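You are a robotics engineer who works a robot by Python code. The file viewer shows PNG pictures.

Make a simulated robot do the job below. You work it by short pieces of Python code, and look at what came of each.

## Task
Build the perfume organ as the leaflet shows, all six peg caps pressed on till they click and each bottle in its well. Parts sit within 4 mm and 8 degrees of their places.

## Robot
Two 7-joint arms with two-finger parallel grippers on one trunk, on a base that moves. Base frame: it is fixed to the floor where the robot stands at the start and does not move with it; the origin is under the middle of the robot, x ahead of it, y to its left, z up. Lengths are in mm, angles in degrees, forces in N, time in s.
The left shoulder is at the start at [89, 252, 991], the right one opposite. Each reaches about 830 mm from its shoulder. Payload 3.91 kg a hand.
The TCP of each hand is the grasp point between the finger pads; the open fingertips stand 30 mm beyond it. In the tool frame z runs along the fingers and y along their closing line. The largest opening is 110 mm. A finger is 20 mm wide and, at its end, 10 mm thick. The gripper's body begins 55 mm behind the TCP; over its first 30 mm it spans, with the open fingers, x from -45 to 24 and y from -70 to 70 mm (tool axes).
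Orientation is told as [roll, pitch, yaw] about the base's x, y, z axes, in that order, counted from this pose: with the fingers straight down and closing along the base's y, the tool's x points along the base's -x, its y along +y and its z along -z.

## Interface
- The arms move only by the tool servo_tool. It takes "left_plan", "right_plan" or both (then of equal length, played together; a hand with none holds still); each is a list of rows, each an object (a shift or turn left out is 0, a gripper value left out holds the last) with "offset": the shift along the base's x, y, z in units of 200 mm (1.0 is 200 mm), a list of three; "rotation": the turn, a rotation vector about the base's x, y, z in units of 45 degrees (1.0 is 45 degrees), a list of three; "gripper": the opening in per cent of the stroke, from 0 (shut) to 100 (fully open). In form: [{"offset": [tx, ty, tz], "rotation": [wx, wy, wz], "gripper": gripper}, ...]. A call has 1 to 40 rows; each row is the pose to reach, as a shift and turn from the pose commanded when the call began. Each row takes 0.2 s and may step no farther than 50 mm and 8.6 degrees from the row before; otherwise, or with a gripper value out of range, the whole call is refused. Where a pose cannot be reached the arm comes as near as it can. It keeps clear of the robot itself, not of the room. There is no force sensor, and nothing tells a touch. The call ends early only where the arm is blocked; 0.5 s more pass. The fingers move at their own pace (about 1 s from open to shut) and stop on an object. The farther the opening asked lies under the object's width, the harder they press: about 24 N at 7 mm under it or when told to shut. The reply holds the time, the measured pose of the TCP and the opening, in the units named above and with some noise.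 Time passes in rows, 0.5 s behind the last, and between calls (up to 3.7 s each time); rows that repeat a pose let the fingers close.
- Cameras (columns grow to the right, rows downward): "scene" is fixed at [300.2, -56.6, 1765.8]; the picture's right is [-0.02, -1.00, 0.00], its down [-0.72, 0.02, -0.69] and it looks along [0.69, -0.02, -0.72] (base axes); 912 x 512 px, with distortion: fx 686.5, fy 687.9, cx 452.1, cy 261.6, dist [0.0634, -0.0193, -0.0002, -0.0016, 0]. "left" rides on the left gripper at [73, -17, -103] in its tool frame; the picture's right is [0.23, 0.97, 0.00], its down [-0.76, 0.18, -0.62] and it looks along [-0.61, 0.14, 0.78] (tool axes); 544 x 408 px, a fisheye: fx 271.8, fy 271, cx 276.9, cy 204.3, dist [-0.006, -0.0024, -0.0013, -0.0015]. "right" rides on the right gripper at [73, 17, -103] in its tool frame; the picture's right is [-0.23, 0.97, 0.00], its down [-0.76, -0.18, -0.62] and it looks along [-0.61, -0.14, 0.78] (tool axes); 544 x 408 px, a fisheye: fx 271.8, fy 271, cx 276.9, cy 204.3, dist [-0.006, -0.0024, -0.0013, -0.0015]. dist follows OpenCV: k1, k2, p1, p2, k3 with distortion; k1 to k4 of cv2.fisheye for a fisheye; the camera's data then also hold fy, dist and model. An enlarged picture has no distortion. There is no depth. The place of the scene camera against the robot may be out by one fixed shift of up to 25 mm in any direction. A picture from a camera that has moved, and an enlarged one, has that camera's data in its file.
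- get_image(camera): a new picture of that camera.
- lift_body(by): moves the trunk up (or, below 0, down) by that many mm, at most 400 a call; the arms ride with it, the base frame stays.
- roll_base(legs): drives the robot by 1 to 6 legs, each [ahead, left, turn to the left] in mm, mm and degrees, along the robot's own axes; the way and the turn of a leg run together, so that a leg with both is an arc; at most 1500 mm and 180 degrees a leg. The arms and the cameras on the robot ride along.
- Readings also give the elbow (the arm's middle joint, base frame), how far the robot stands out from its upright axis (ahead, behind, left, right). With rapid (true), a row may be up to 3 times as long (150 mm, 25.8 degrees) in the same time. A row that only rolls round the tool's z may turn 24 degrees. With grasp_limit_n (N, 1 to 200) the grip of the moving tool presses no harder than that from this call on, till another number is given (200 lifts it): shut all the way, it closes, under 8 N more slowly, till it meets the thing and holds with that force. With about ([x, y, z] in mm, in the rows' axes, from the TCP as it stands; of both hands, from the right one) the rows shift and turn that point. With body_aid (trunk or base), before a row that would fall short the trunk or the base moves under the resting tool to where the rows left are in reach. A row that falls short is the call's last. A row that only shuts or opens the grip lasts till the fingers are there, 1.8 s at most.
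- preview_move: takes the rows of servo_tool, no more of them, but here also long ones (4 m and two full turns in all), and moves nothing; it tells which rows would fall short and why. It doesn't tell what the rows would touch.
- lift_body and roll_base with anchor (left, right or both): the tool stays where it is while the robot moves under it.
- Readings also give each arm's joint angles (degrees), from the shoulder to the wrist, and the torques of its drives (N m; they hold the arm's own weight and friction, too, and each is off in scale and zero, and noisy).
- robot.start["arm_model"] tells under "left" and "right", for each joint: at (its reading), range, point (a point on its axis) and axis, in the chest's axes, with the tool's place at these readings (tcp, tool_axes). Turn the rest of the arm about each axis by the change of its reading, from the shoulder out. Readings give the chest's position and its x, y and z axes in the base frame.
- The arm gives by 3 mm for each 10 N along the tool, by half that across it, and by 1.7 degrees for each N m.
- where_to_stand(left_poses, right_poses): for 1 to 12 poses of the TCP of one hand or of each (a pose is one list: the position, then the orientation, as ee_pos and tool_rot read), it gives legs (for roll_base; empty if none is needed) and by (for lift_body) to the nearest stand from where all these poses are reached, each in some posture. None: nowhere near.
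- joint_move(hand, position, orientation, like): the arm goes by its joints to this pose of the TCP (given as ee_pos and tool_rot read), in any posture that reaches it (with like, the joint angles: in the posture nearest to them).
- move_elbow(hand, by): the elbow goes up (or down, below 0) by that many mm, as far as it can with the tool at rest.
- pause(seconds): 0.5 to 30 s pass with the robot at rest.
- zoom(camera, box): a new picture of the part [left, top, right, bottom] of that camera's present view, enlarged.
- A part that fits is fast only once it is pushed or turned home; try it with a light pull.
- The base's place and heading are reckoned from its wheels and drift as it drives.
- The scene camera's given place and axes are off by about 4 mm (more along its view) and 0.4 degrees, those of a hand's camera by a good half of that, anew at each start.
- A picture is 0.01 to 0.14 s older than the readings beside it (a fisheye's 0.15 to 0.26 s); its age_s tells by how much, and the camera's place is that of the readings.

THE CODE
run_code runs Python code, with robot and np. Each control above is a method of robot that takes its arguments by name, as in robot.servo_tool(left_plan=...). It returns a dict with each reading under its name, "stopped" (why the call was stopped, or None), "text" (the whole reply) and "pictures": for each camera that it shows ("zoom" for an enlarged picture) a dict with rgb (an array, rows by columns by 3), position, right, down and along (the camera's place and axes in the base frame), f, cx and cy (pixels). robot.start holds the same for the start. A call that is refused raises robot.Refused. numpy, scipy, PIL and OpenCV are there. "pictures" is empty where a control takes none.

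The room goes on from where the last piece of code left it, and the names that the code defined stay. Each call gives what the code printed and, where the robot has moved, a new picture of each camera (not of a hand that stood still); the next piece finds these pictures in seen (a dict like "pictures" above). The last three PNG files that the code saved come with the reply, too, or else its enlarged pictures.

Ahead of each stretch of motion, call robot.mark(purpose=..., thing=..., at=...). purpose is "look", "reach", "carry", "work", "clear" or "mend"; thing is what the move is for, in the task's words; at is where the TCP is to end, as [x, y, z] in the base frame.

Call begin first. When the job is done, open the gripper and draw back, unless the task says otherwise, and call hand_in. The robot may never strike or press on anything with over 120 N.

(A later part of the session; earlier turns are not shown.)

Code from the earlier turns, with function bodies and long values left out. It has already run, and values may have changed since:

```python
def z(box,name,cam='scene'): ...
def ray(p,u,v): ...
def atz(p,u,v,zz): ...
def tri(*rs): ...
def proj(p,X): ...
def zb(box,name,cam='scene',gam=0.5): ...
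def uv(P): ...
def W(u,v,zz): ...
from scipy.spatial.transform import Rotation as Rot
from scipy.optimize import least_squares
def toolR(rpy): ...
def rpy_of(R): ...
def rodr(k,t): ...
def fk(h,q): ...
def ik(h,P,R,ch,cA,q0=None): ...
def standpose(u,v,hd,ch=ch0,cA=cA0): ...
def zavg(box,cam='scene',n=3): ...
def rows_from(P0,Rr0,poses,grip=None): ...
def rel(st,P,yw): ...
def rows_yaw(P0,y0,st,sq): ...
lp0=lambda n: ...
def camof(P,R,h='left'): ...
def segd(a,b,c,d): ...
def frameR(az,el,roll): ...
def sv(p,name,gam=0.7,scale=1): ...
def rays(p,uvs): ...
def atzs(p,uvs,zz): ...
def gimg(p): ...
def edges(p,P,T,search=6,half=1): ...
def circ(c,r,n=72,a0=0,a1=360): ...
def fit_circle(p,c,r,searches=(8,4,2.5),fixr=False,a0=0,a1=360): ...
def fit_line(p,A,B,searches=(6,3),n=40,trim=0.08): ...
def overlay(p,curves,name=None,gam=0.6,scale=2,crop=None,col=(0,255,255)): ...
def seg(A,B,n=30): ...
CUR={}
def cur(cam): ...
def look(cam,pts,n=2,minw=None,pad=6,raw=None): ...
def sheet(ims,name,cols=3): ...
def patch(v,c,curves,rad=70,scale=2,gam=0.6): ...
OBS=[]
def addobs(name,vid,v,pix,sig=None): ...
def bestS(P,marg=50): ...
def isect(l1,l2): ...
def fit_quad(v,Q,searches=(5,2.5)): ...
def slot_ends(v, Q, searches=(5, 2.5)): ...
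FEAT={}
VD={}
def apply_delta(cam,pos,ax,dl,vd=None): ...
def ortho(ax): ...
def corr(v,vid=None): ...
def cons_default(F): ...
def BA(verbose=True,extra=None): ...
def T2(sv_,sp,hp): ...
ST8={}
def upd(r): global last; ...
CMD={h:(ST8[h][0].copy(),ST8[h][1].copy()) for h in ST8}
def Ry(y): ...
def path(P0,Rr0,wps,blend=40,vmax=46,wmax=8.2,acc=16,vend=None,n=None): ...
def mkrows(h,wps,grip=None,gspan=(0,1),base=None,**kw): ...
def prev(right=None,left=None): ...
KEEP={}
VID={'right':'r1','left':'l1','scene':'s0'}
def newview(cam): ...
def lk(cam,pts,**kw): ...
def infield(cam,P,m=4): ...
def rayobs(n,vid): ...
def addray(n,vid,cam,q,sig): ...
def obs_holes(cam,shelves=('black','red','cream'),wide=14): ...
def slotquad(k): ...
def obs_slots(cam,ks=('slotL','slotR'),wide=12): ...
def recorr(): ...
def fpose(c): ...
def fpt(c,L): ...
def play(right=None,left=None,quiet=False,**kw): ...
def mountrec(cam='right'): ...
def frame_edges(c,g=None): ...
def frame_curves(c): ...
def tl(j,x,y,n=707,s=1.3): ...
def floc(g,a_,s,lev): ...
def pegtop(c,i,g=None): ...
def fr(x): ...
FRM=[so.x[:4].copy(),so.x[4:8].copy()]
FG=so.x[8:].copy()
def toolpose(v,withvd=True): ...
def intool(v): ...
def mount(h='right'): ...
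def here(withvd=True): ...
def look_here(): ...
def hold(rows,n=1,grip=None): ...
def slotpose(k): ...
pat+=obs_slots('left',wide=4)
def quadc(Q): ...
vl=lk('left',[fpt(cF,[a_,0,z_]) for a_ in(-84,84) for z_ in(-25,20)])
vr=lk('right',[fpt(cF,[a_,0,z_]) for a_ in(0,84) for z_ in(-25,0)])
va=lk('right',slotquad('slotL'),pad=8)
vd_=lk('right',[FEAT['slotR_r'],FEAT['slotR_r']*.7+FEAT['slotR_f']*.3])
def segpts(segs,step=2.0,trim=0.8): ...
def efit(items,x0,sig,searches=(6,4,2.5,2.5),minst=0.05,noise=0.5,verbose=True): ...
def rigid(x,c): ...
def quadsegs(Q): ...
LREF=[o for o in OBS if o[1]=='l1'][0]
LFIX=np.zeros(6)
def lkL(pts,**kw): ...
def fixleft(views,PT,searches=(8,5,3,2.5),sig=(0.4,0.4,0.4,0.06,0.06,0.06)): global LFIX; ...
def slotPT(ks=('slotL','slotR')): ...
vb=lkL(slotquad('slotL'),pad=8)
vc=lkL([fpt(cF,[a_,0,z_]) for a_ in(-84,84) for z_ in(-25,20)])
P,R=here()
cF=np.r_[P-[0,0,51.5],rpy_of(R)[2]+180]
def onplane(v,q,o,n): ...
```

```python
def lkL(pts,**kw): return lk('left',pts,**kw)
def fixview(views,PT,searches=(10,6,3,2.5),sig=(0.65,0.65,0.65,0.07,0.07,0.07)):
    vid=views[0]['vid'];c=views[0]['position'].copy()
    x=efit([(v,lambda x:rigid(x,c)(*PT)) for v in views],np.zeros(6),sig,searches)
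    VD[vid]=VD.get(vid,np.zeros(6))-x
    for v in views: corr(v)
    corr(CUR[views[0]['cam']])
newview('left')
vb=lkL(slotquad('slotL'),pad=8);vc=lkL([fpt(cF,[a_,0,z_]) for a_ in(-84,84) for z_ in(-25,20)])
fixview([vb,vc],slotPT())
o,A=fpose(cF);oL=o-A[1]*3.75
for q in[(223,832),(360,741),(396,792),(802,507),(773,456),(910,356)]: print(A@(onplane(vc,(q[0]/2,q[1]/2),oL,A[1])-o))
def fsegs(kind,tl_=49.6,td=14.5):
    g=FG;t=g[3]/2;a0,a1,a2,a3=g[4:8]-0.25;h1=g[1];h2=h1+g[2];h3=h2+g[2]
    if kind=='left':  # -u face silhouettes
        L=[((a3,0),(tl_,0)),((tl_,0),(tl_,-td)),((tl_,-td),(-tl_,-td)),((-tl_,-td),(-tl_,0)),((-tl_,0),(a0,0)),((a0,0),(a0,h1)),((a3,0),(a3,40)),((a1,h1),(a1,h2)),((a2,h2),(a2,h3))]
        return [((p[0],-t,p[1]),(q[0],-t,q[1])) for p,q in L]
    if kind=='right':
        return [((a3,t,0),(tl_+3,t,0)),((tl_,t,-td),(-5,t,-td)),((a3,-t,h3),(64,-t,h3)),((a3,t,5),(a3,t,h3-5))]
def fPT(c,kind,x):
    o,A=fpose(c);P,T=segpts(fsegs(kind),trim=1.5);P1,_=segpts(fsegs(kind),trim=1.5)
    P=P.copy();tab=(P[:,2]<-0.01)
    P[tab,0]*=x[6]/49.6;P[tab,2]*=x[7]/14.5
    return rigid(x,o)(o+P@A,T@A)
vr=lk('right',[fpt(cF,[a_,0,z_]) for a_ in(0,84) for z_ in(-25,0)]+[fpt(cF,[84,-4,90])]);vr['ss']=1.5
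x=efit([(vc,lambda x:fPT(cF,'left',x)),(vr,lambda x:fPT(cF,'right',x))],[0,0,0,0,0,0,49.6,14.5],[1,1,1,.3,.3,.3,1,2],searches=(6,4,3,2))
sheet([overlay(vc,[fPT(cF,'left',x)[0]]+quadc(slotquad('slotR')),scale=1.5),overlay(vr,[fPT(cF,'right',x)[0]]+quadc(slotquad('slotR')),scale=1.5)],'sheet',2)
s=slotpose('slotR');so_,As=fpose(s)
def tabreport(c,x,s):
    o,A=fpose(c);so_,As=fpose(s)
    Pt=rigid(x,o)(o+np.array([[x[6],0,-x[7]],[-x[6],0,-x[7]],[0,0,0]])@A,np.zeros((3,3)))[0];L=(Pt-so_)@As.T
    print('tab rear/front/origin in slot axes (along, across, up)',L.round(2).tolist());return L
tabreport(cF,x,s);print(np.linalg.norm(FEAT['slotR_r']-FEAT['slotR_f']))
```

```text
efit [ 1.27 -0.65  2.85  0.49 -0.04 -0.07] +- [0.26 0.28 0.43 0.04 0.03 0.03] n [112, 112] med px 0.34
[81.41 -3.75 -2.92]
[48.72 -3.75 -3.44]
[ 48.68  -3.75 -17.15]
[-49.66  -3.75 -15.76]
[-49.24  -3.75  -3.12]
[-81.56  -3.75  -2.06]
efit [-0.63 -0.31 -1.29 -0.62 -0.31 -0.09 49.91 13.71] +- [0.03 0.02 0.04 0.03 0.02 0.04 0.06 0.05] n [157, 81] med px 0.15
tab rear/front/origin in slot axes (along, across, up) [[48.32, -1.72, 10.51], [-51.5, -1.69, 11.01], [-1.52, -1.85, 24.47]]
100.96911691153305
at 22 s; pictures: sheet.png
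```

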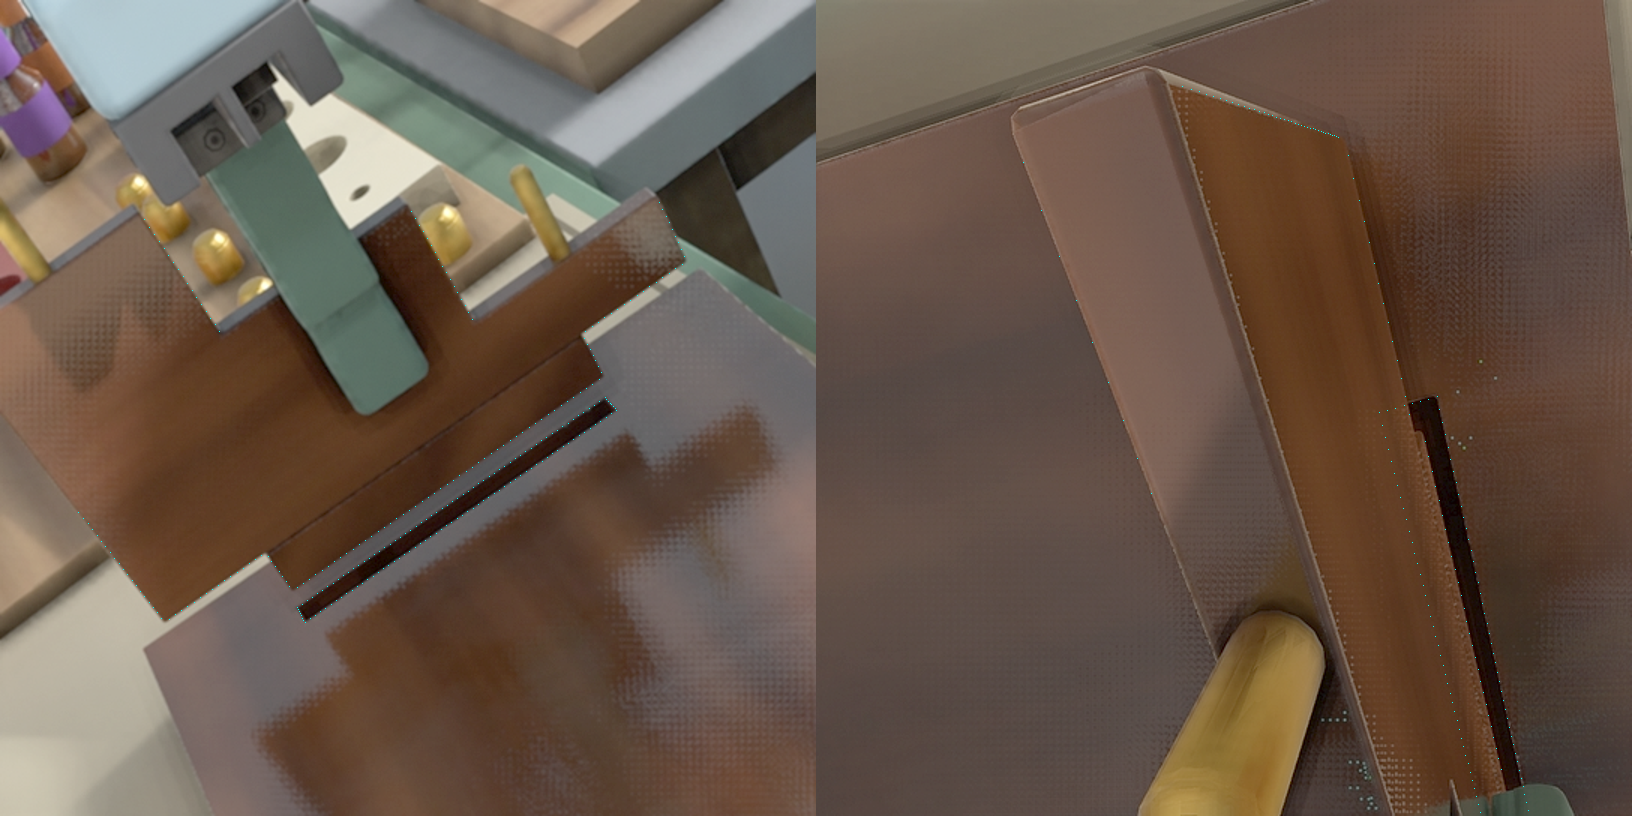

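```python
def nudge(d,rv=(0,0,0),n=None,grip=None,**kw):
    d=np.array(d,float);rv=np.array(rv,float);n=n or max(2,int(np.ceil(np.linalg.norm(d)/6)))
    f=(1-np.cos(np.pi*np.arange(1,n+1)/n))/2
    rows=[{'offset':[float(a) for a in d*t/200],'rotation':[float(a) for a in rv*t/45]} for t in f]
    if grip is not None:
        for w in rows:w['gripper']=float(grip)
    return rows
def efit(items,x0,sig,searches=(6,4,2.5,2.5),minst=0.05,noise=1.5,verbose=True):
    x0=np.array(x0,float);x=x0.copy();sig=np.array(sig,float)
    for s in searches:
        D=[]
        for v,fn in items:
            P,T=fn(x);e,n,st,ok=edges(v,P,T,s*v.get('ss',1),2);ok&=st>minst;D.append((v,fn,e[ok],n[ok],ok,np.sqrt(np.minimum(st[ok],0.4)/0.4)))
        cs=max(0.8,s/3)
        def f(x):
            r=np.concatenate([np.sum((proj(v,fn(x)[0][ok])-e)*n,1)*w for v,fn,e,n,ok,w in D if ok.any()])
            r=np.sign(r)*cs*np.sqrt(np.log1p((r/cs)**2))
            return np.r_[r/noise,(x-x0)/sig]
        so=least_squares(f,x,x_scale=sig,max_nfev=25);x=so.x
    sd=np.sqrt(np.diag(np.linalg.pinv(so.jac.T@so.jac)))
    if verbose: print('efit',x,'+-',sd,'n',[int(d[4].sum()) for d in D],'med px',round(float(np.median(np.abs(so.fun)))*noise,2))
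    return x
play(nudge(As[0]*1.6+As[1]*1.7+[0,0,-8.5],n=3))
P,R=look_here();newview('left')
def measure_frame(k,cF,show=True,extra=()):
    ks=('slotL','slotR') if k=='slotR' else ('slotL',)
    s=slotpose(k);so_,As=fpose(s);Q=slotquad(k)
    vc=lkL([fpt(cF,[a_,0,z_]) for a_ in(-84,84) for z_ in(-25,20)])
    segs=[(Q[3],Q[0])]
    vs=[vc]
    if k=='slotR': vs.append(lkL(slotquad('slotL'),pad=8));segs+=quadsegs(slotquad('slotL'))
    segs+=list(extra)
    fixview(vs,segpts(segs))
    return vs
cF=np.r_[P-[0,0,52.5],rpy_of(R)[2]+180]
obs_holes('right',shelves=('red','cream'),wide=12);SD=BA(False);recorr();corr(CUR['right']);print(VD[VID['right']],here()[0])
vs=measure_frame('slotR',cF);vc=vs[0]
vr=lk('right',[fpt(cF,[a_,0,z_]) for a_ in(0,84) for z_ in(-25,0)]+[fpt(cF,[84,-4,90])]);vr['ss']=1.5
x=efit([(vc,lambda x:fPT(cF,'left',x)),(vr,lambda x:fPT(cF,'right',x))],[0,0,0,0,0,0,49.8,13.7],[1,1,1,.3,.3,.3,.2,.3],searches=(8,5,3,2))
tabreport(cF,x,slotpose('slotR'))
vz=lk('right',[FEAT['slotR_r'],FEAT['slotR_r']*.7+FEAT['slotR_f']*.3])
sheet([overlay(vc,[fPT(cF,'left',x)[0]]+quadc(slotquad('slotR')),scale=1.5),overlay(vz,[fPT(cF,'right',x)[0]]+quadc(slotquad('slotR')),scale=1.5)],'sheet',2)
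```

```text
right t 23.3 n 3 pos [945.4 -43.5 906.9] rpy [0.2, -0.2, -128.6] err [ 0.46 -0.47 -1.33] [-0.23  0.06  0.08] open 7.3 q [111.2, 23.5, -105.8, 126.2, -100.0, 77.6, 107.2] chest [727.5, -244.1, 1189.6]
r6 cam-TCP [948.21 -43.43 908.24] [   0.22   -0.13 -128.58] minus CMD [ 3.27 -0.39  0.02] [-0.19 -0.    0.1 ] minus reading [2.81 0.07 1.34]
red0 ok [ 0.29 -1.96  0.  ] 4.17 0.036 90
cream0 ok [ 0.09 -2.29  0.  ] 4.3 0.048 90
[ 0.07  0.81 -0.38  0.02  0.01  0.03] [948.28 -42.61 907.85]
efit [ 1.59 -0.25 -0.12  0.15  0.02  0.01] +- [0.34 0.38 0.52 0.05 0.05 0.06] n [50, 112] med px 0.38
efit [-0.67  0.62 -1.6   0.2   0.33 -0.03 49.88 14.66] +- [0.09 0.08 0.26 0.13 0.07 0.11 0.14 0.25] n [156, 82] med px 0.28
tab rear/front/origin in slot axes (along, across, up) [[50.77, -0.53, -0.16], [-48.99, -0.52, -0.08], [0.9, -0.43, 14.54]]
at 23 s; pictures: scene, right, sheet.png
```

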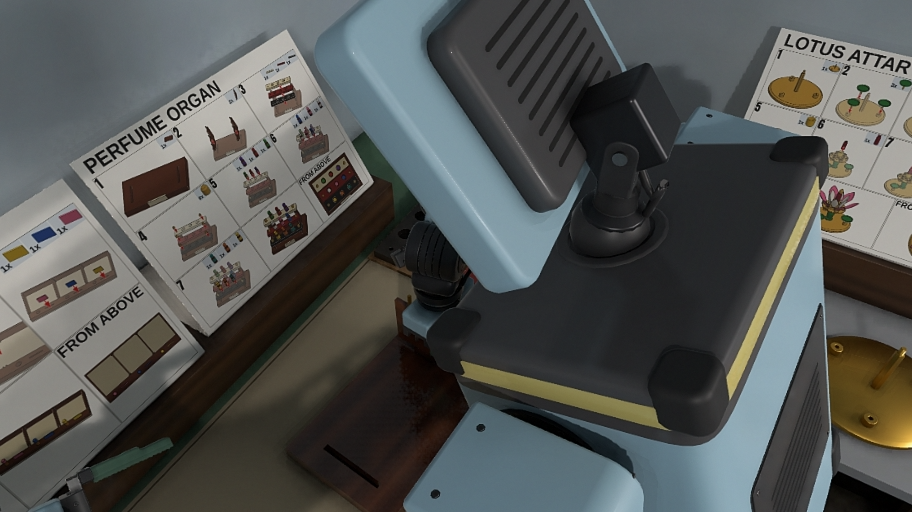

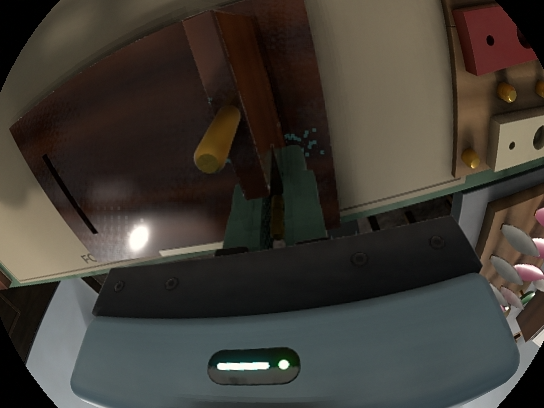

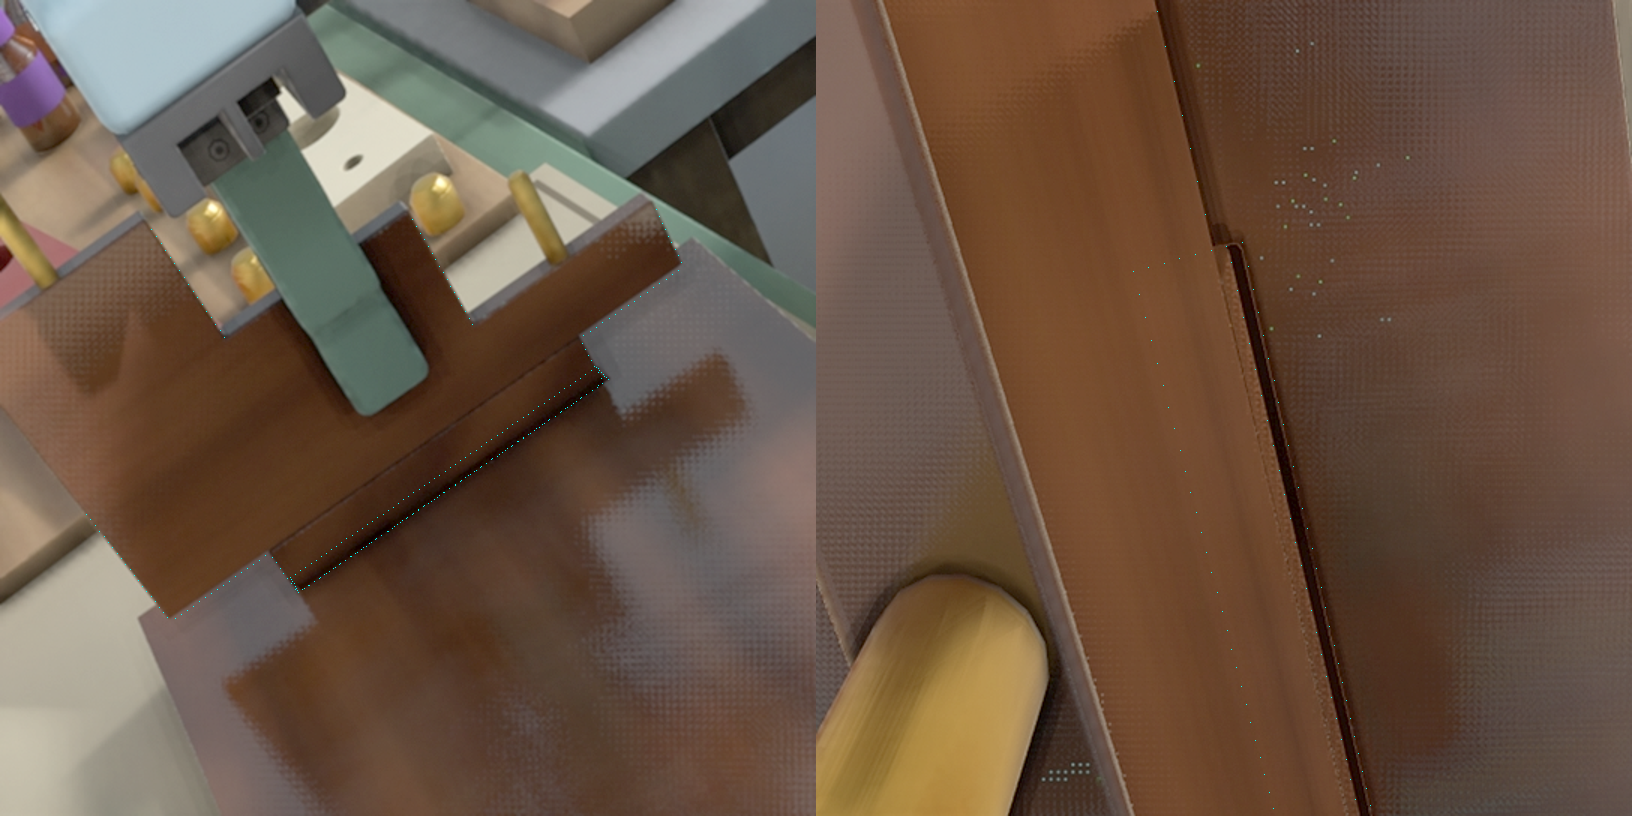

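```python
s=slotpose('slotR');so_,As=fpose(s)
v1=lkL([FEAT['slotR_r']],n=4);v2=lkL([FEAT['slotR_f']],n=4);vz=lk('right',[FEAT['slotR_r']],n=4)
sheet([patch(v1,FEAT['slotR_r'],[],rad=45,scale=6,gam=0.5),patch(v2,FEAT['slotR_f'],[],rad=45,scale=6,gam=0.5),patch(vz,FEAT['slotR_r']+As[1]*4,[],rad=45,scale=6,gam=0.5),
 patch(v1,FEAT['slotR_r'],[seg(a,b,100) for a,b in quadsegs(slotquad('slotR'))],rad=45,scale=6,gam=0.5),patch(v2,FEAT['slotR_f'],[seg(a,b,100) for a,b in quadsegs(slotquad('slotR'))],rad=45,scale=6,gam=0.5),patch(vz,FEAT['slotR_r']+As[1]*4,[seg(a,b,200) for a,b in quadsegs(slotquad('slotR'))],rad=45,scale=6,gam=0.5)],'sheet',3)
for v,c in((v1,FEAT['slotR_r']),(v2,FEAT['slotR_f']),(vz,FEAT['slotR_r'])):
    q=proj(v,[c,c+As[0],c+As[1],c+As[2]]);print((q[1:]-q[0])*6)
```

```text
[[-12.37   8.51]
 [ -3.78  -6.73]
 [ -7.81 -10.93]]
[[-12.29   8.46]
 [ -5.23  -5.54]
 [ -6.19 -11.71]]
[[-12.24 -50.17]
 [ 43.98 -11.69]
 [ -2.26   8.76]]
at 23 s; pictures: sheet.png
```

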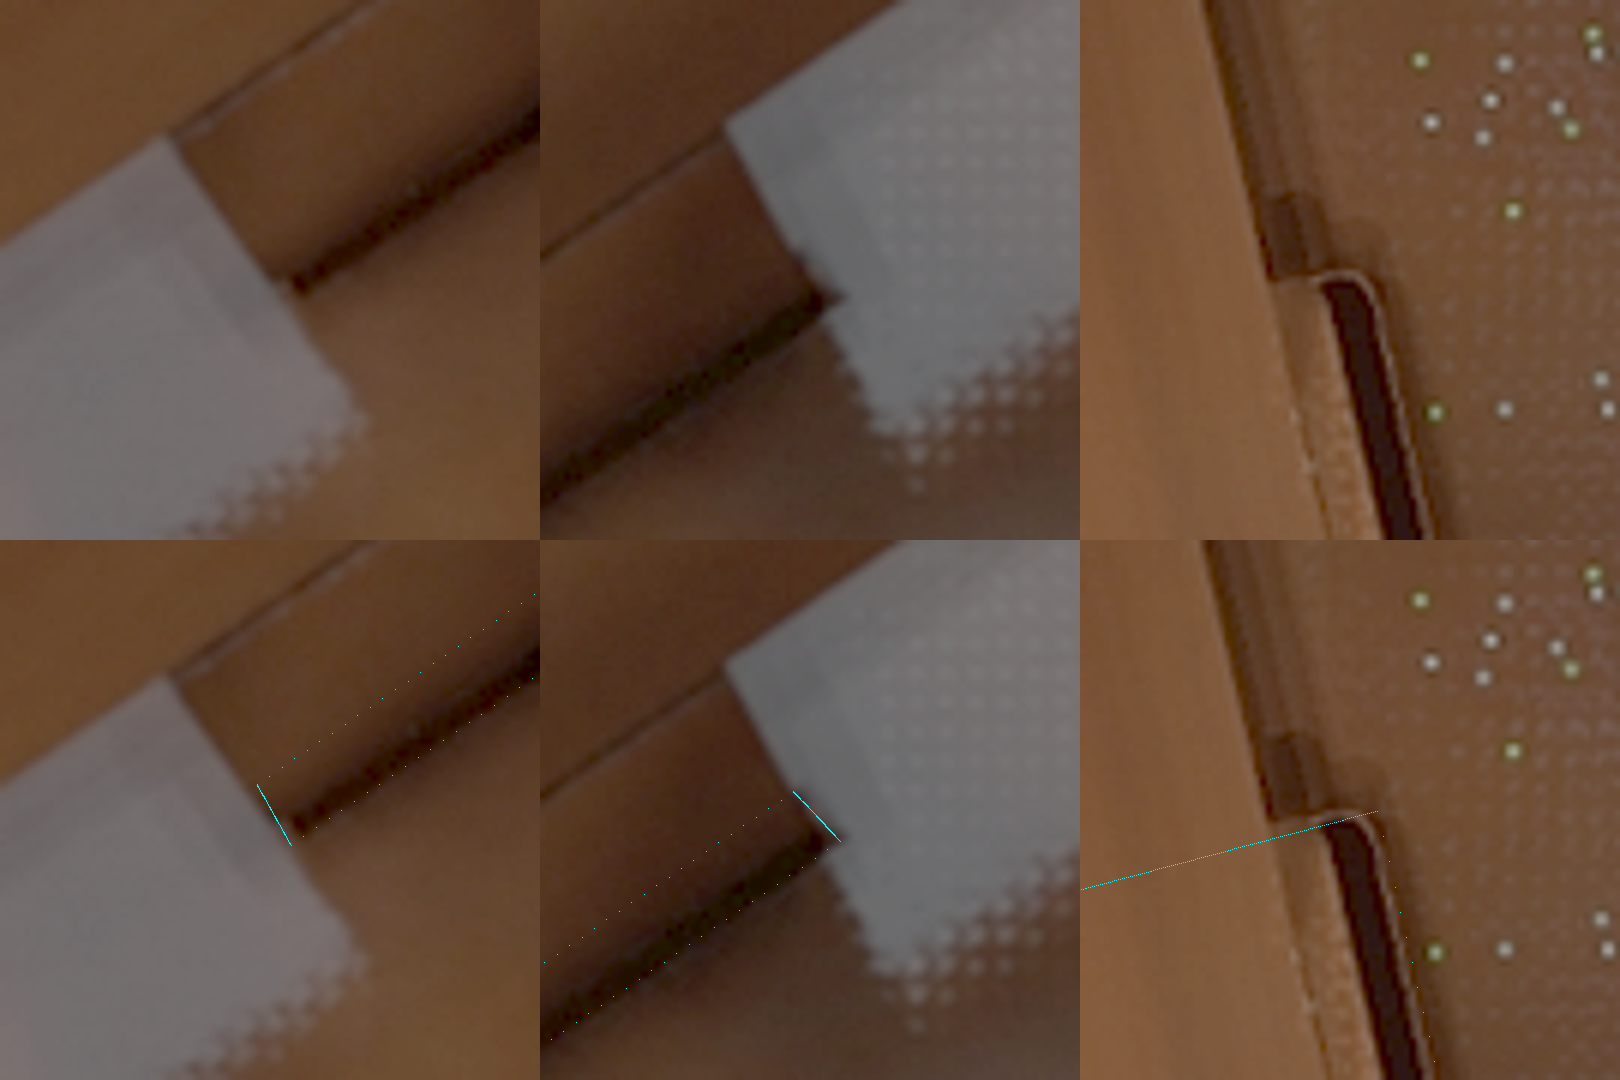

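```python
def row(d,rv=(0,0,0),grip=None):
    w={'offset':[float(a)/200 for a in d],'rotation':[float(a)/45 for a in rv]}
    if grip is not None:w['gripper']=float(grip)
    return w
def zerr():
    p=robot.get_image(camera='right')['pictures']['right'];p['cam']='right';corr(p);P,R=toolpose(p,False)
    return ((P[2]+ST8['right'][0][2]+0.6)/2-CMD['right'][0][2])
d=-As[0]*0.85+As[1]*0.4
robot.mark(purpose='work',thing='side frame',at=[float(s[0]),float(s[1]),float(s[2]+52)])
play([row(d+[0,0,-0.3]),row(d+[0,0,-1.5]),row(d+[0,0,-4.5]),row(d+[0,0,-7])])
e=zerr();print('z lag',e)
if e<1.5:
    play([row([0,0,-z_]) for z_ in(3,7,10.5,13)]);print('z lag',zerr())
look_here();newview('left')
vc=lkL([fpt(s,[a_,0,z_]) for a_ in(-84,84) for z_ in(-10,40)]);sv(vc,'a',0.6,1.8)
```

```text
right t 24.3 n 4 pos [946.8 -44.1 900.8] rpy [0.2, -0.2, -128.5] err [ 2.08 -0.15 -0.43] [-0.23  0.06  0.18] open 7.3 q [110.5, 23.4, -106.5, 126.0, -101.1, 77.3, 107.3] chest [727.5, -244.1, 1189.6]
z lag -0.33430024409290127
right t 25.4 n 4 pos [945.3 -44.8 892.3] rpy [0.2, -0.1, -128.5] err [ 0.58 -0.85  4.07] [-0.15  0.    0.18] open 7.3 q [109.4, 23.2, -107.2, 125.5, -102.6, 76.9, 107.3] chest [726.7, -245.1, 1189.6]
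z lag 4.379730763277735
r7 cam-TCP [947.81 -43.7  892.31] [   0.26    0.13 -128.49] minus CMD [3.09 0.25 4.09] [-0.01 -0.19  0.19] minus reading [2.51 1.1  0.01]
at 25 s; pictures: scene, right, a.png
```

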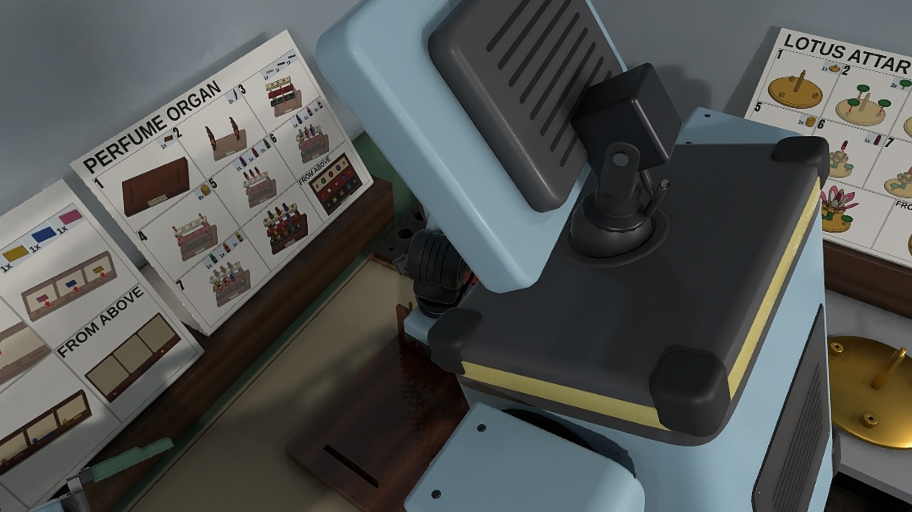

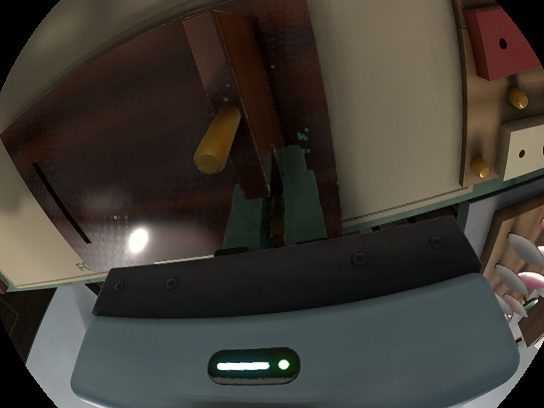

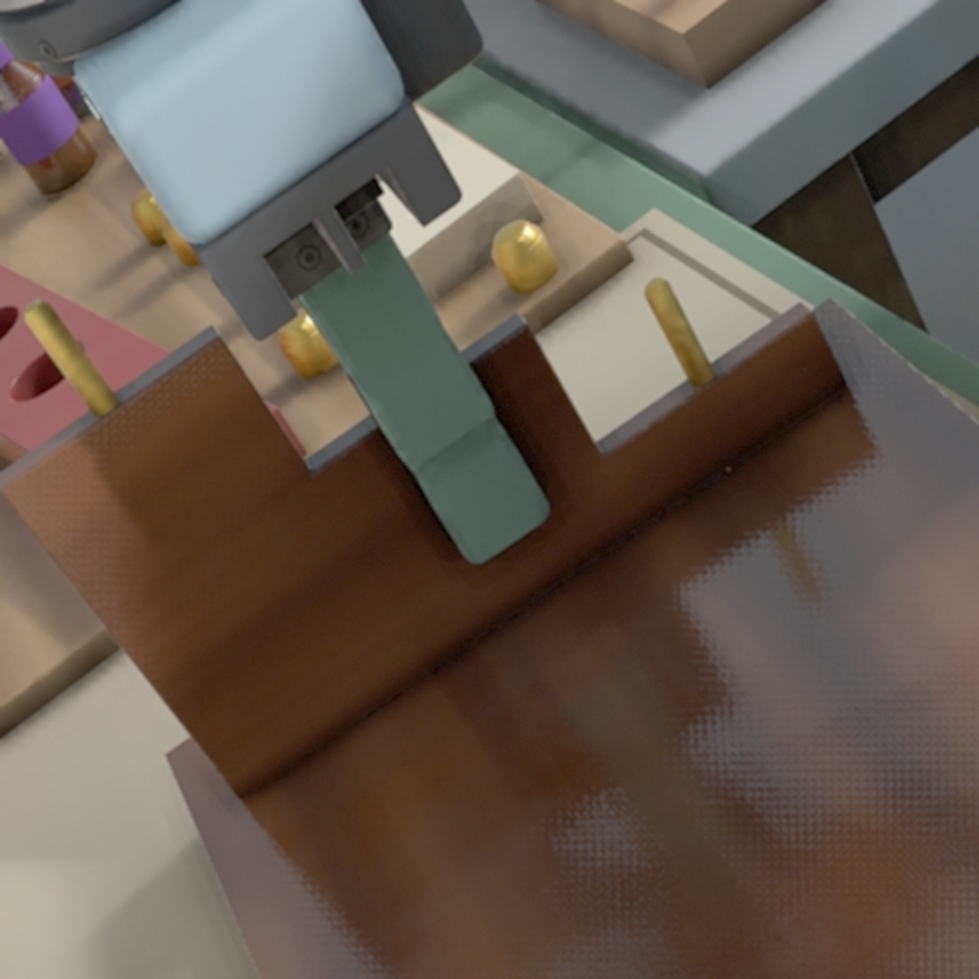

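```python
obs_holes('right',shelves=('red','cream'),wide=12);SD=BA(False);recorr();corr(CUR['right']);print(VD[VID['right']],here()[0])
s=slotpose('slotR')
a1=fpt(s,[82,-3.7,0]);a2=fpt(s,[-82,-3.7,0]);a3=fpt(s,[82,3.7,0])
v1=lkL([a1],n=4);v2=lkL([a2],n=4);vz=lk('right',[a3],n=4)
sheet([patch(v1,a1,[],rad=45,scale=6,gam=0.5),patch(v2,a2,[],rad=45,scale=6,gam=0.5),patch(vz,a3,[],rad=90,scale=3,gam=0.5)],'sheet',3)
```

```text
red0 ok [-0.24 -0.04  0.  ] 4.16 0.037 90
cream0 ok [-0.2  -0.06  0.  ] 4.29 0.065 90
[ 0.13  0.04  0.02  0.01 -0.01 -0.  ] [947.95 -43.64 892.32]
at 25 s; pictures: sheet.png
```

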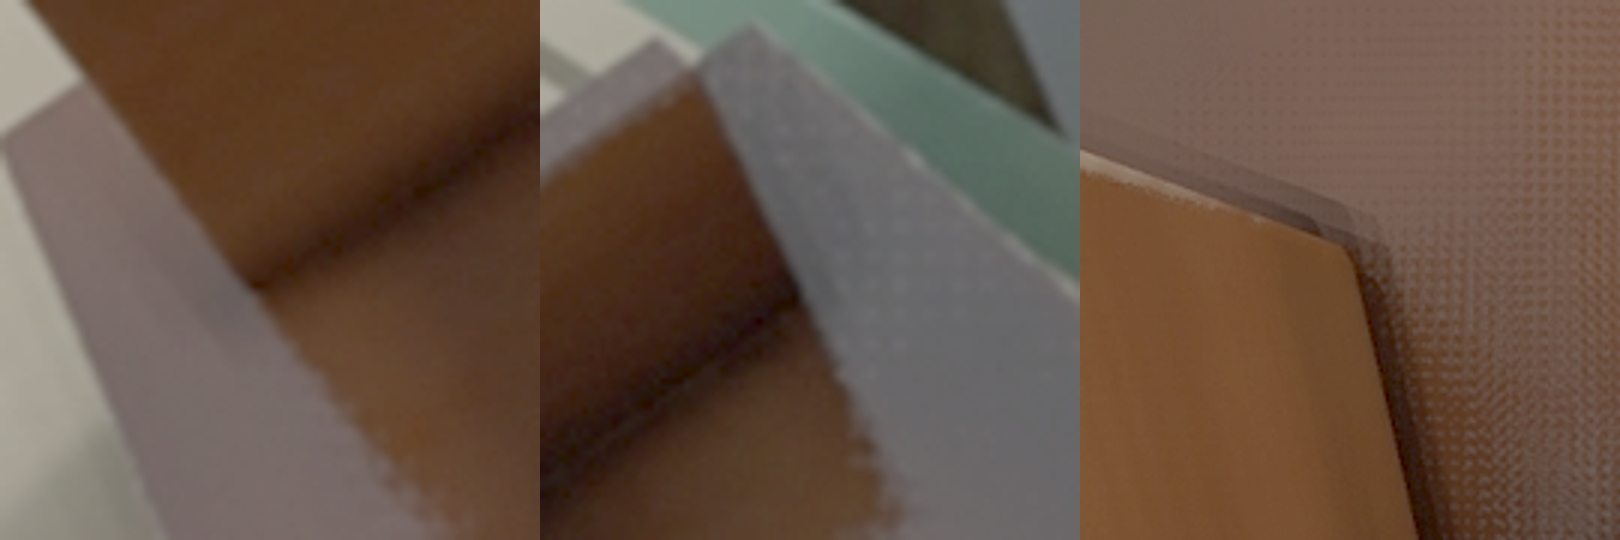

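```python
now=[corr(dict(zavg(b,'right'),cam='right',vid=VID['right'])) for b in ([170,0,290,120],[185,110,295,220])]
sheet([overlay(v,[],scale=1) for v in KEEP['r4'][:2]+now],'sheet',2)
```

```text
at 25 s; pictures: sheet.png
```

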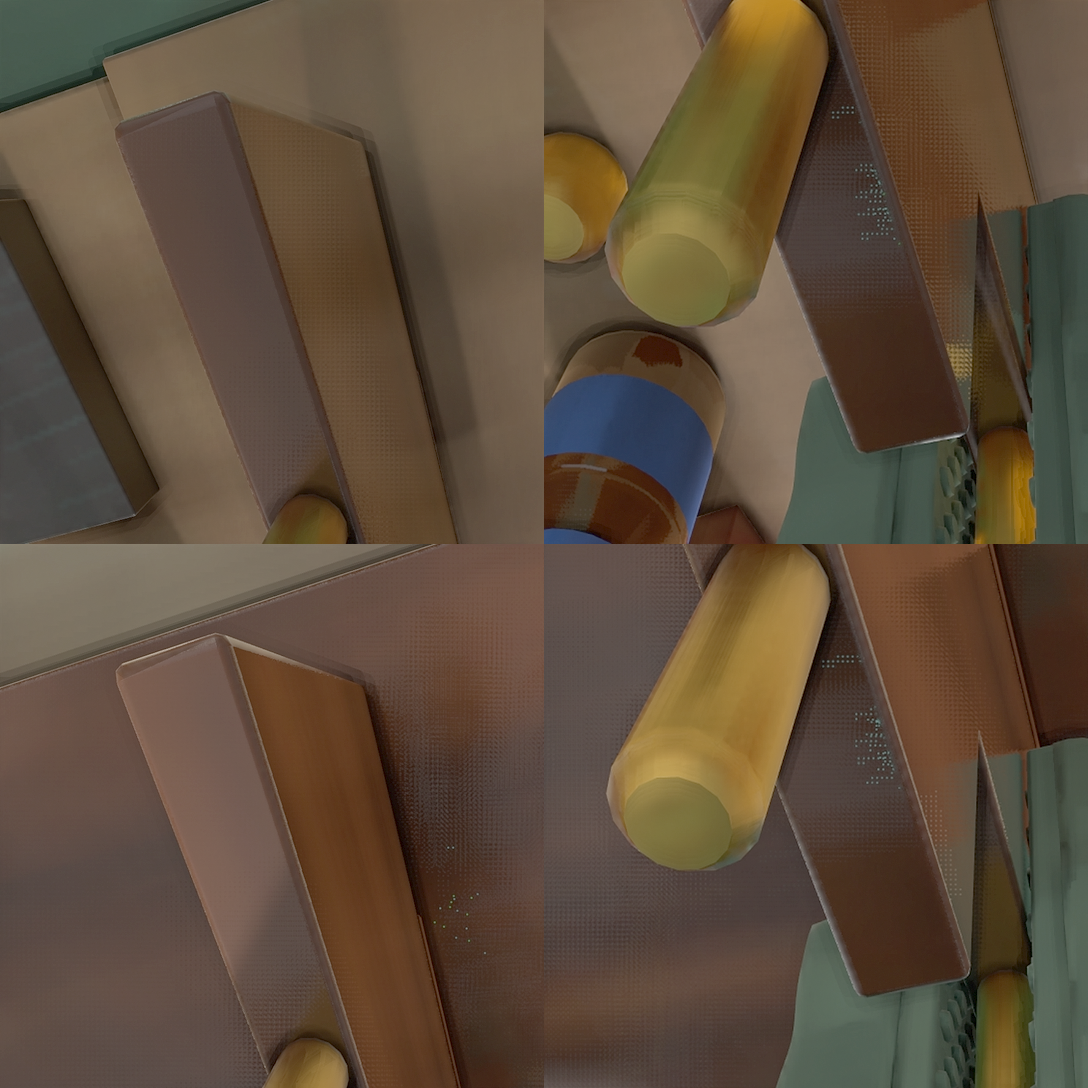

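```python
recorr()
so=least_squares(fr,list(FRM[0])+list(FRM[1])+list(FG),loss='soft_l1',f_scale=0.4);print(so.x,so.fun.std())
FRM=[so.x[:4].copy(),so.x[4:8].copy()];FG=so.x[8:].copy()
OFF=np.array([3.8,0.1,-1.0]);ROFF=np.array([-0.1,0.05,0.1])
def cmdpose(P,R,off=None):
    return np.array(P,float)-(OFF if off is None else off),Rot.from_rotvec(-ROFF,degrees=True).as_matrix()@R
c=FRM[1];o,A=fpose(c);G=o+A[0]*0.3;G[2]=890.3;Gc,Rc=cmdpose(G,Ry(c[3]-180))
P0,R0_=CMD['right']
robot.mark(purpose='clear',thing='side frame',at=[float(P0[0]),float(P0[1]),1000.])
play([row([0,0,2]),row([0,0,4],grip=34)]+[row([0,0,4],grip=34)],quiet=True)
P0,R0_=CMD['right']
rr=hold(mkrows('right',[([P0[0],P0[1],1010],R0_),([Gc[0],Gc[1],1010],Rc),(Gc,Rc)],blend=[50,50]),1,0)
if prev(rr):
    robot.mark(purpose='reach',thing='side frame',at=[float(a) for a in G])
    play(rr);look_here()
    now=[corr(dict(zavg(b,'right'),cam='right',vid=VID['right'])) for b in ([170,0,290,120],[185,110,295,220])]
    sheet([overlay(v,[],scale=1) for v in now],'sheet',2)
```

```text
[1411.3  -169.37  838.78   56.56 1461.46 -202.48  838.74   56.64   54.98   19.17   34.98    7.49  -82.14  -27.04   27.89   82.5    24.35] 0.4614948037873384
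every row is in reach
right t 31.2 n 21 pos [1459.5 -202.5  890.9] rpy [0.0, 0.0, -123.4] err [ 1.68 -0.18 -0.4 ] [-0.1   0.05  0.06] open 7.3 q [106.0, 69.3, -101.1, 71.6, -86.7, 74.0, 0.1] chest [728.0, -247.0, 1191.3]
r8 cam-TCP [1460.3  -202.88  890.19] [   0.1    -0.14 -123.47] minus CMD [ 2.48 -0.56 -1.11] [-0.27  0.04 -0.01] minus reading [ 0.8  -0.38 -0.71]
at 31 s; pictures: scene, right, sheet.png
```

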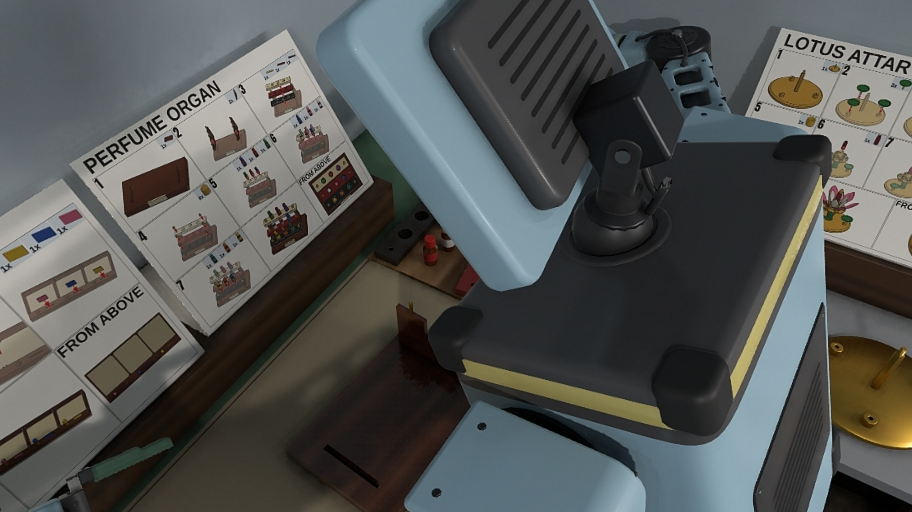

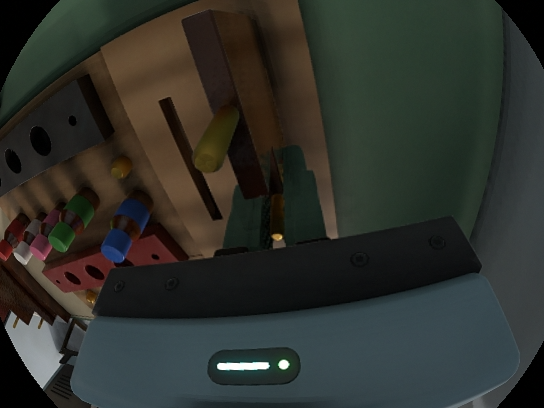

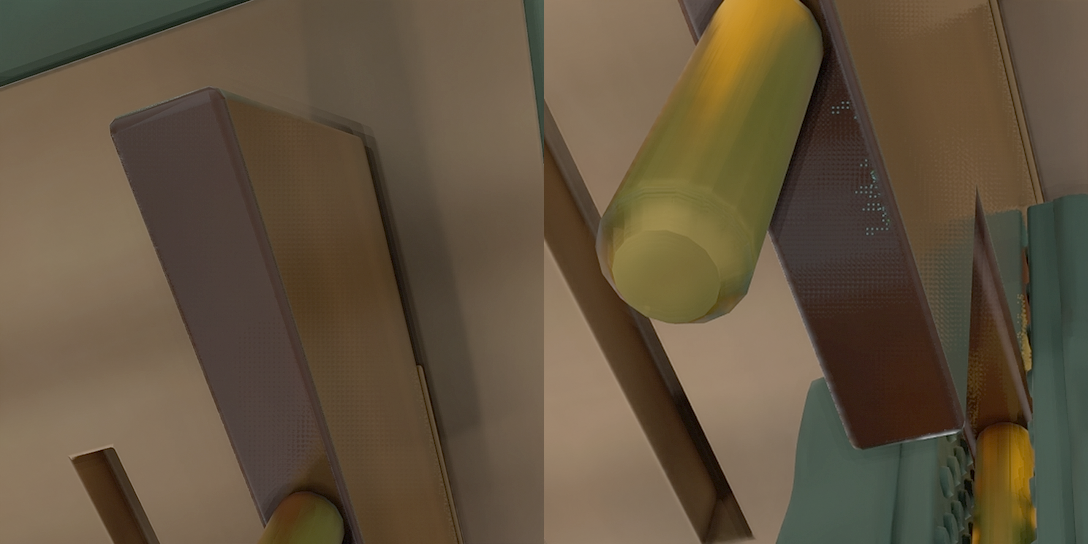

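```python
obs_holes('right',shelves=('black',),wide=20);SD=BA(False);recorr();corr(CUR['right']);print(here()[0]-CMD['right'][0])
sR=slotpose('slotR');s=slotpose('slotL');so_,As=fpose(s)
rel7=np.array([947.95,-43.64,892.32])-sR[:3];print(sR,As@rel7)
T=s[:3]+rel7-As[0]*0.15+As[1]*0.1+[0,0,16.7];Tc,Rc=cmdpose(T,toolR([0.2,-0.1,s[3]-180]),off=np.array([3.1,0.3,-0.2]))
P0,R0_=CMD['right']
rr=mkrows('right',[([P0[0],P0[1],1000],R0_),([1150,-100,1048],Rc),([Tc[0],Tc[1],1048],Rc),(Tc,Rc)],blend=[45,80,60],acc=14)
if prev(rr):
    robot.mark(purpose='carry',thing='side frame',at=[float(a) for a in s[:3]+rel7])
    play(rr);P,R=look_here();newview('left');newview('scene')
    cF=np.r_[P-rel7,rpy_of(R)[2]+180]
    v1=lkL([FEAT['slotL_r']],n=4);v2=lkL([FEAT['slotL_f']],n=4);vz=lk('right',[FEAT['slotL_r']],n=4);vs=lk('scene',slotquad('slotL'))
    sheet([patch(v1,FEAT['slotL_r'],[],rad=45,scale=6,gam=0.5),patch(v2,FEAT['slotL_f'],[],rad=45,scale=6,gam=0.5),patch(vz,FEAT['slotL_r']+As[1]*4,[],rad=45,scale=6,gam=0.5)],'sheet',3)
    overlay(vs,quadc(slotquad('slotL')),'a',scale=1.5)
```

```text
black2 ok [ 0.43 -0.98  0.  ] 13.66 0.075 84
black3 ok [-0.14 -0.76  0.  ] 13.63 0.085 86
black4 ok [-0.4  -0.69  0.  ] 4.09 0.053 90
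[ 3.14 -0.31 -0.73]
[947.29 -43.75 839.65  51.36] [ 0.5   0.45 52.67]
every row is in reach
right t 36.5 n 25 pos [781.8  85.7 908.3] rpy [0.4, -0.2, -128.7] err [ 1.31 -1.19 -0.91] [-0.3  -0.04  0.04] open 7.3 q [112.9, -13.3, -105.5, 89.4, -88.5, 74.6, 105.7] chest [728.4, -244.8, 1189.9]
r9 cam-TCP [785.19  85.42 908.06] [   0.39   -0.17 -128.58] minus CMD [ 4.69 -1.46 -1.15] [-0.28 -0.05  0.16] minus reading [ 3.39 -0.28 -0.24]
at 37 s; pictures: scene, right, sheet.png, a.png
```

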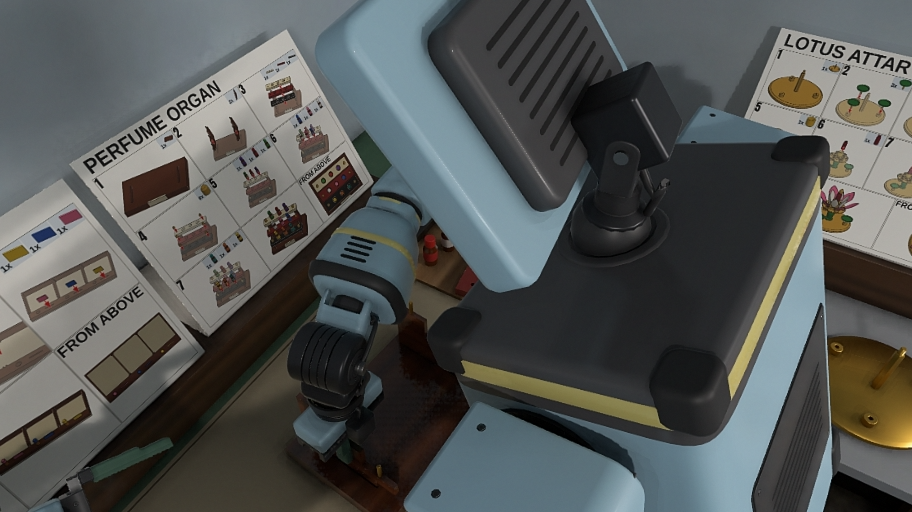

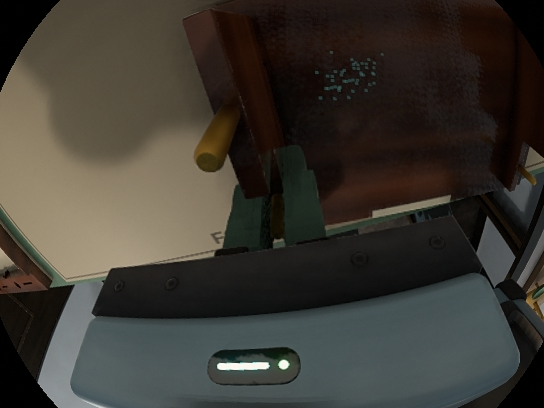

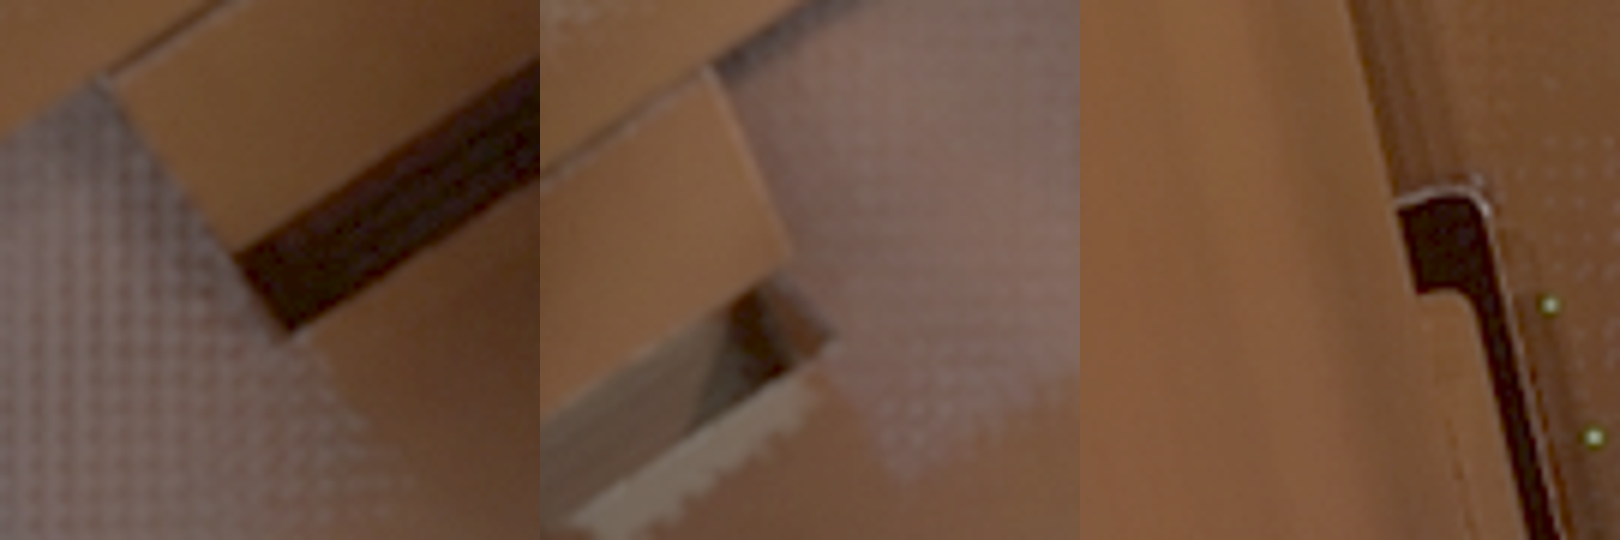

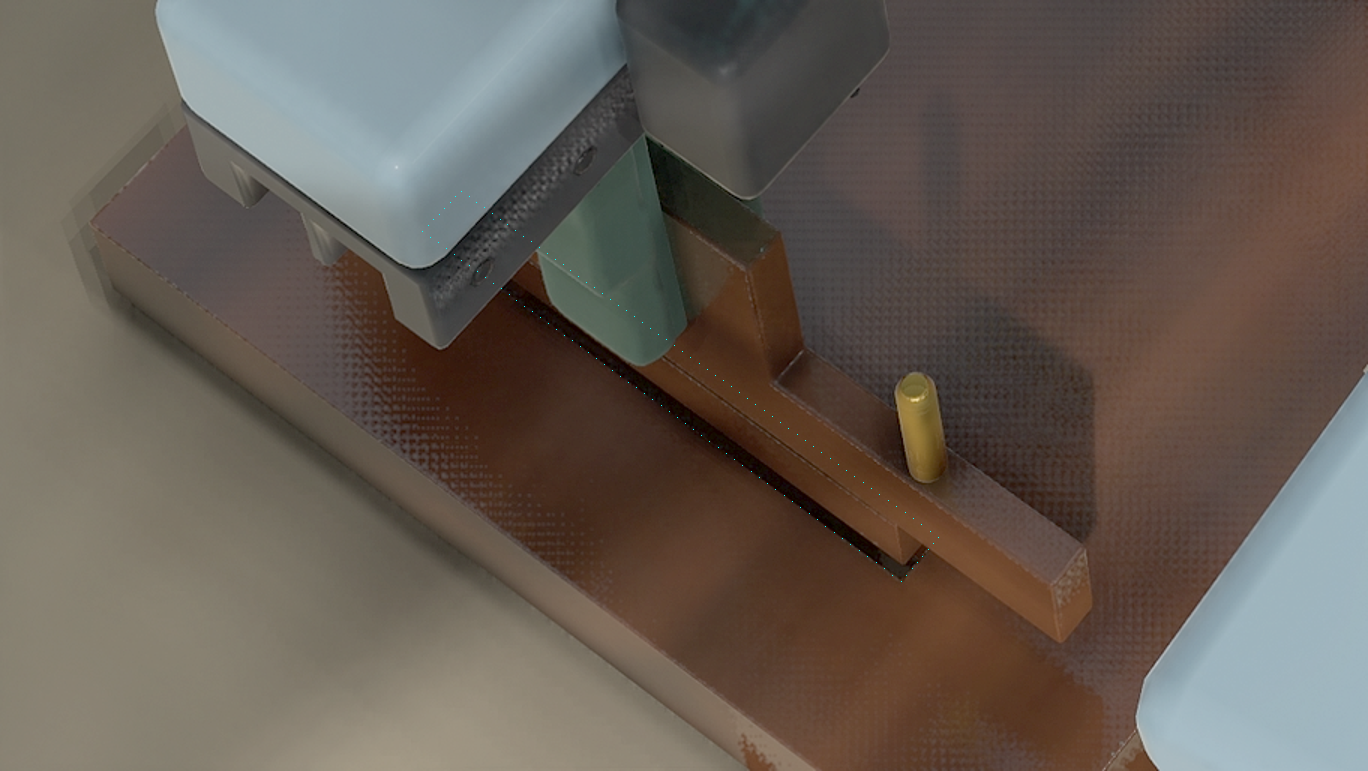

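```python
def tabsolve(L):
    def f(d):
        r=[]
        for v,tp,sp,ql,qs in L:
            q=proj(v,[so_+(np.array(tp)+d)@As,so_+np.array(sp)@As]);sc_=np.linalg.norm(v['position']-so_)/v['f']/6
            r+=list(((q[0]-q[1])*6-(np.array(ql)-qs))*sc_)
        return r
    so=least_squares(f,np.zeros(3));print(so.x,so.fun);return so.x
d=tabsolve([(v1,(49.8,-3.75,0),(50.4,-4.45,0),(234,256),(288,340)),(v2,(-49.8,-3.75,0),(-50.4,-4.45,0),(255,259),(298,337)),(vz,(49.8,3.75,0),(50.4,4.45,0),(390,285),(403,184))])
```

```text
[-0.24  0.26  5.27] [ 0.54 -0.26 -0.28 -0.07 -0.18 -0.24]
at 37 s; pictures: none, as the robot has not moved
```

```python
d=As[0]*0.25-As[1]*0.2
robot.mark(purpose='work',thing='side frame',at=[float(s[0]),float(s[1]),float(s[2]+52)])
e0=zerr()
play([row(d+[0,0,-1.5]),row(d+[0,0,-4.5]),row(d+[0,0,-8]),row(d+[0,0,-10.5])])
e=zerr();print('z lag',e0,e)
if e-e0<2:
    play([row([0,0,-z_]) for z_ in(3,7,10.5,12.5)]);print('z lag',zerr())
look_here();newview('left')
vc=lkL([fpt(s,[a_,0,z_]) for a_ in(-84,84) for z_ in(-10,40)]);sv(vc,'a',0.6,1.8)
vs=lk('scene',slotquad('slotL'));overlay(vs,quadc(slotquad('slotL')),'b',scale=1.5)
```

```text
right t 37.6 n 4 pos [780.   87.8 899.6] rpy [0.4, -0.1, -128.7] err [-0.49  0.59  0.89] [-0.23 -0.11  0.04] open 7.3 q [111.9, -13.6, -106.4, 88.6, -89.3, 73.8, 105.5] chest [728.3, -244.8, 1189.9]
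z lag -0.7332872100397481 0.7560686654736628
right t 38.6 n 4 pos [782.   86.5 893. ] rpy [0.3, -0.1, -128.7] err [ 1.51 -0.71  6.79] [-0.16 -0.03  0.04] open 7.3 q [111.2, -13.8, -106.9, 88.1, -89.8, 73.4, 105.3] chest [727.0, -246.8, 1192.0]
z lag 6.7352813394489885
r10 cam-TCP [782.26  85.63 892.3 ] [   0.26    0.06 -128.71] minus CMD [ 1.76 -1.57  6.08] [-0.01 -0.1   0.03] minus reading [ 0.26 -0.87 -0.7 ]
at 39 s; pictures: scene, right, a.png, b.png
```

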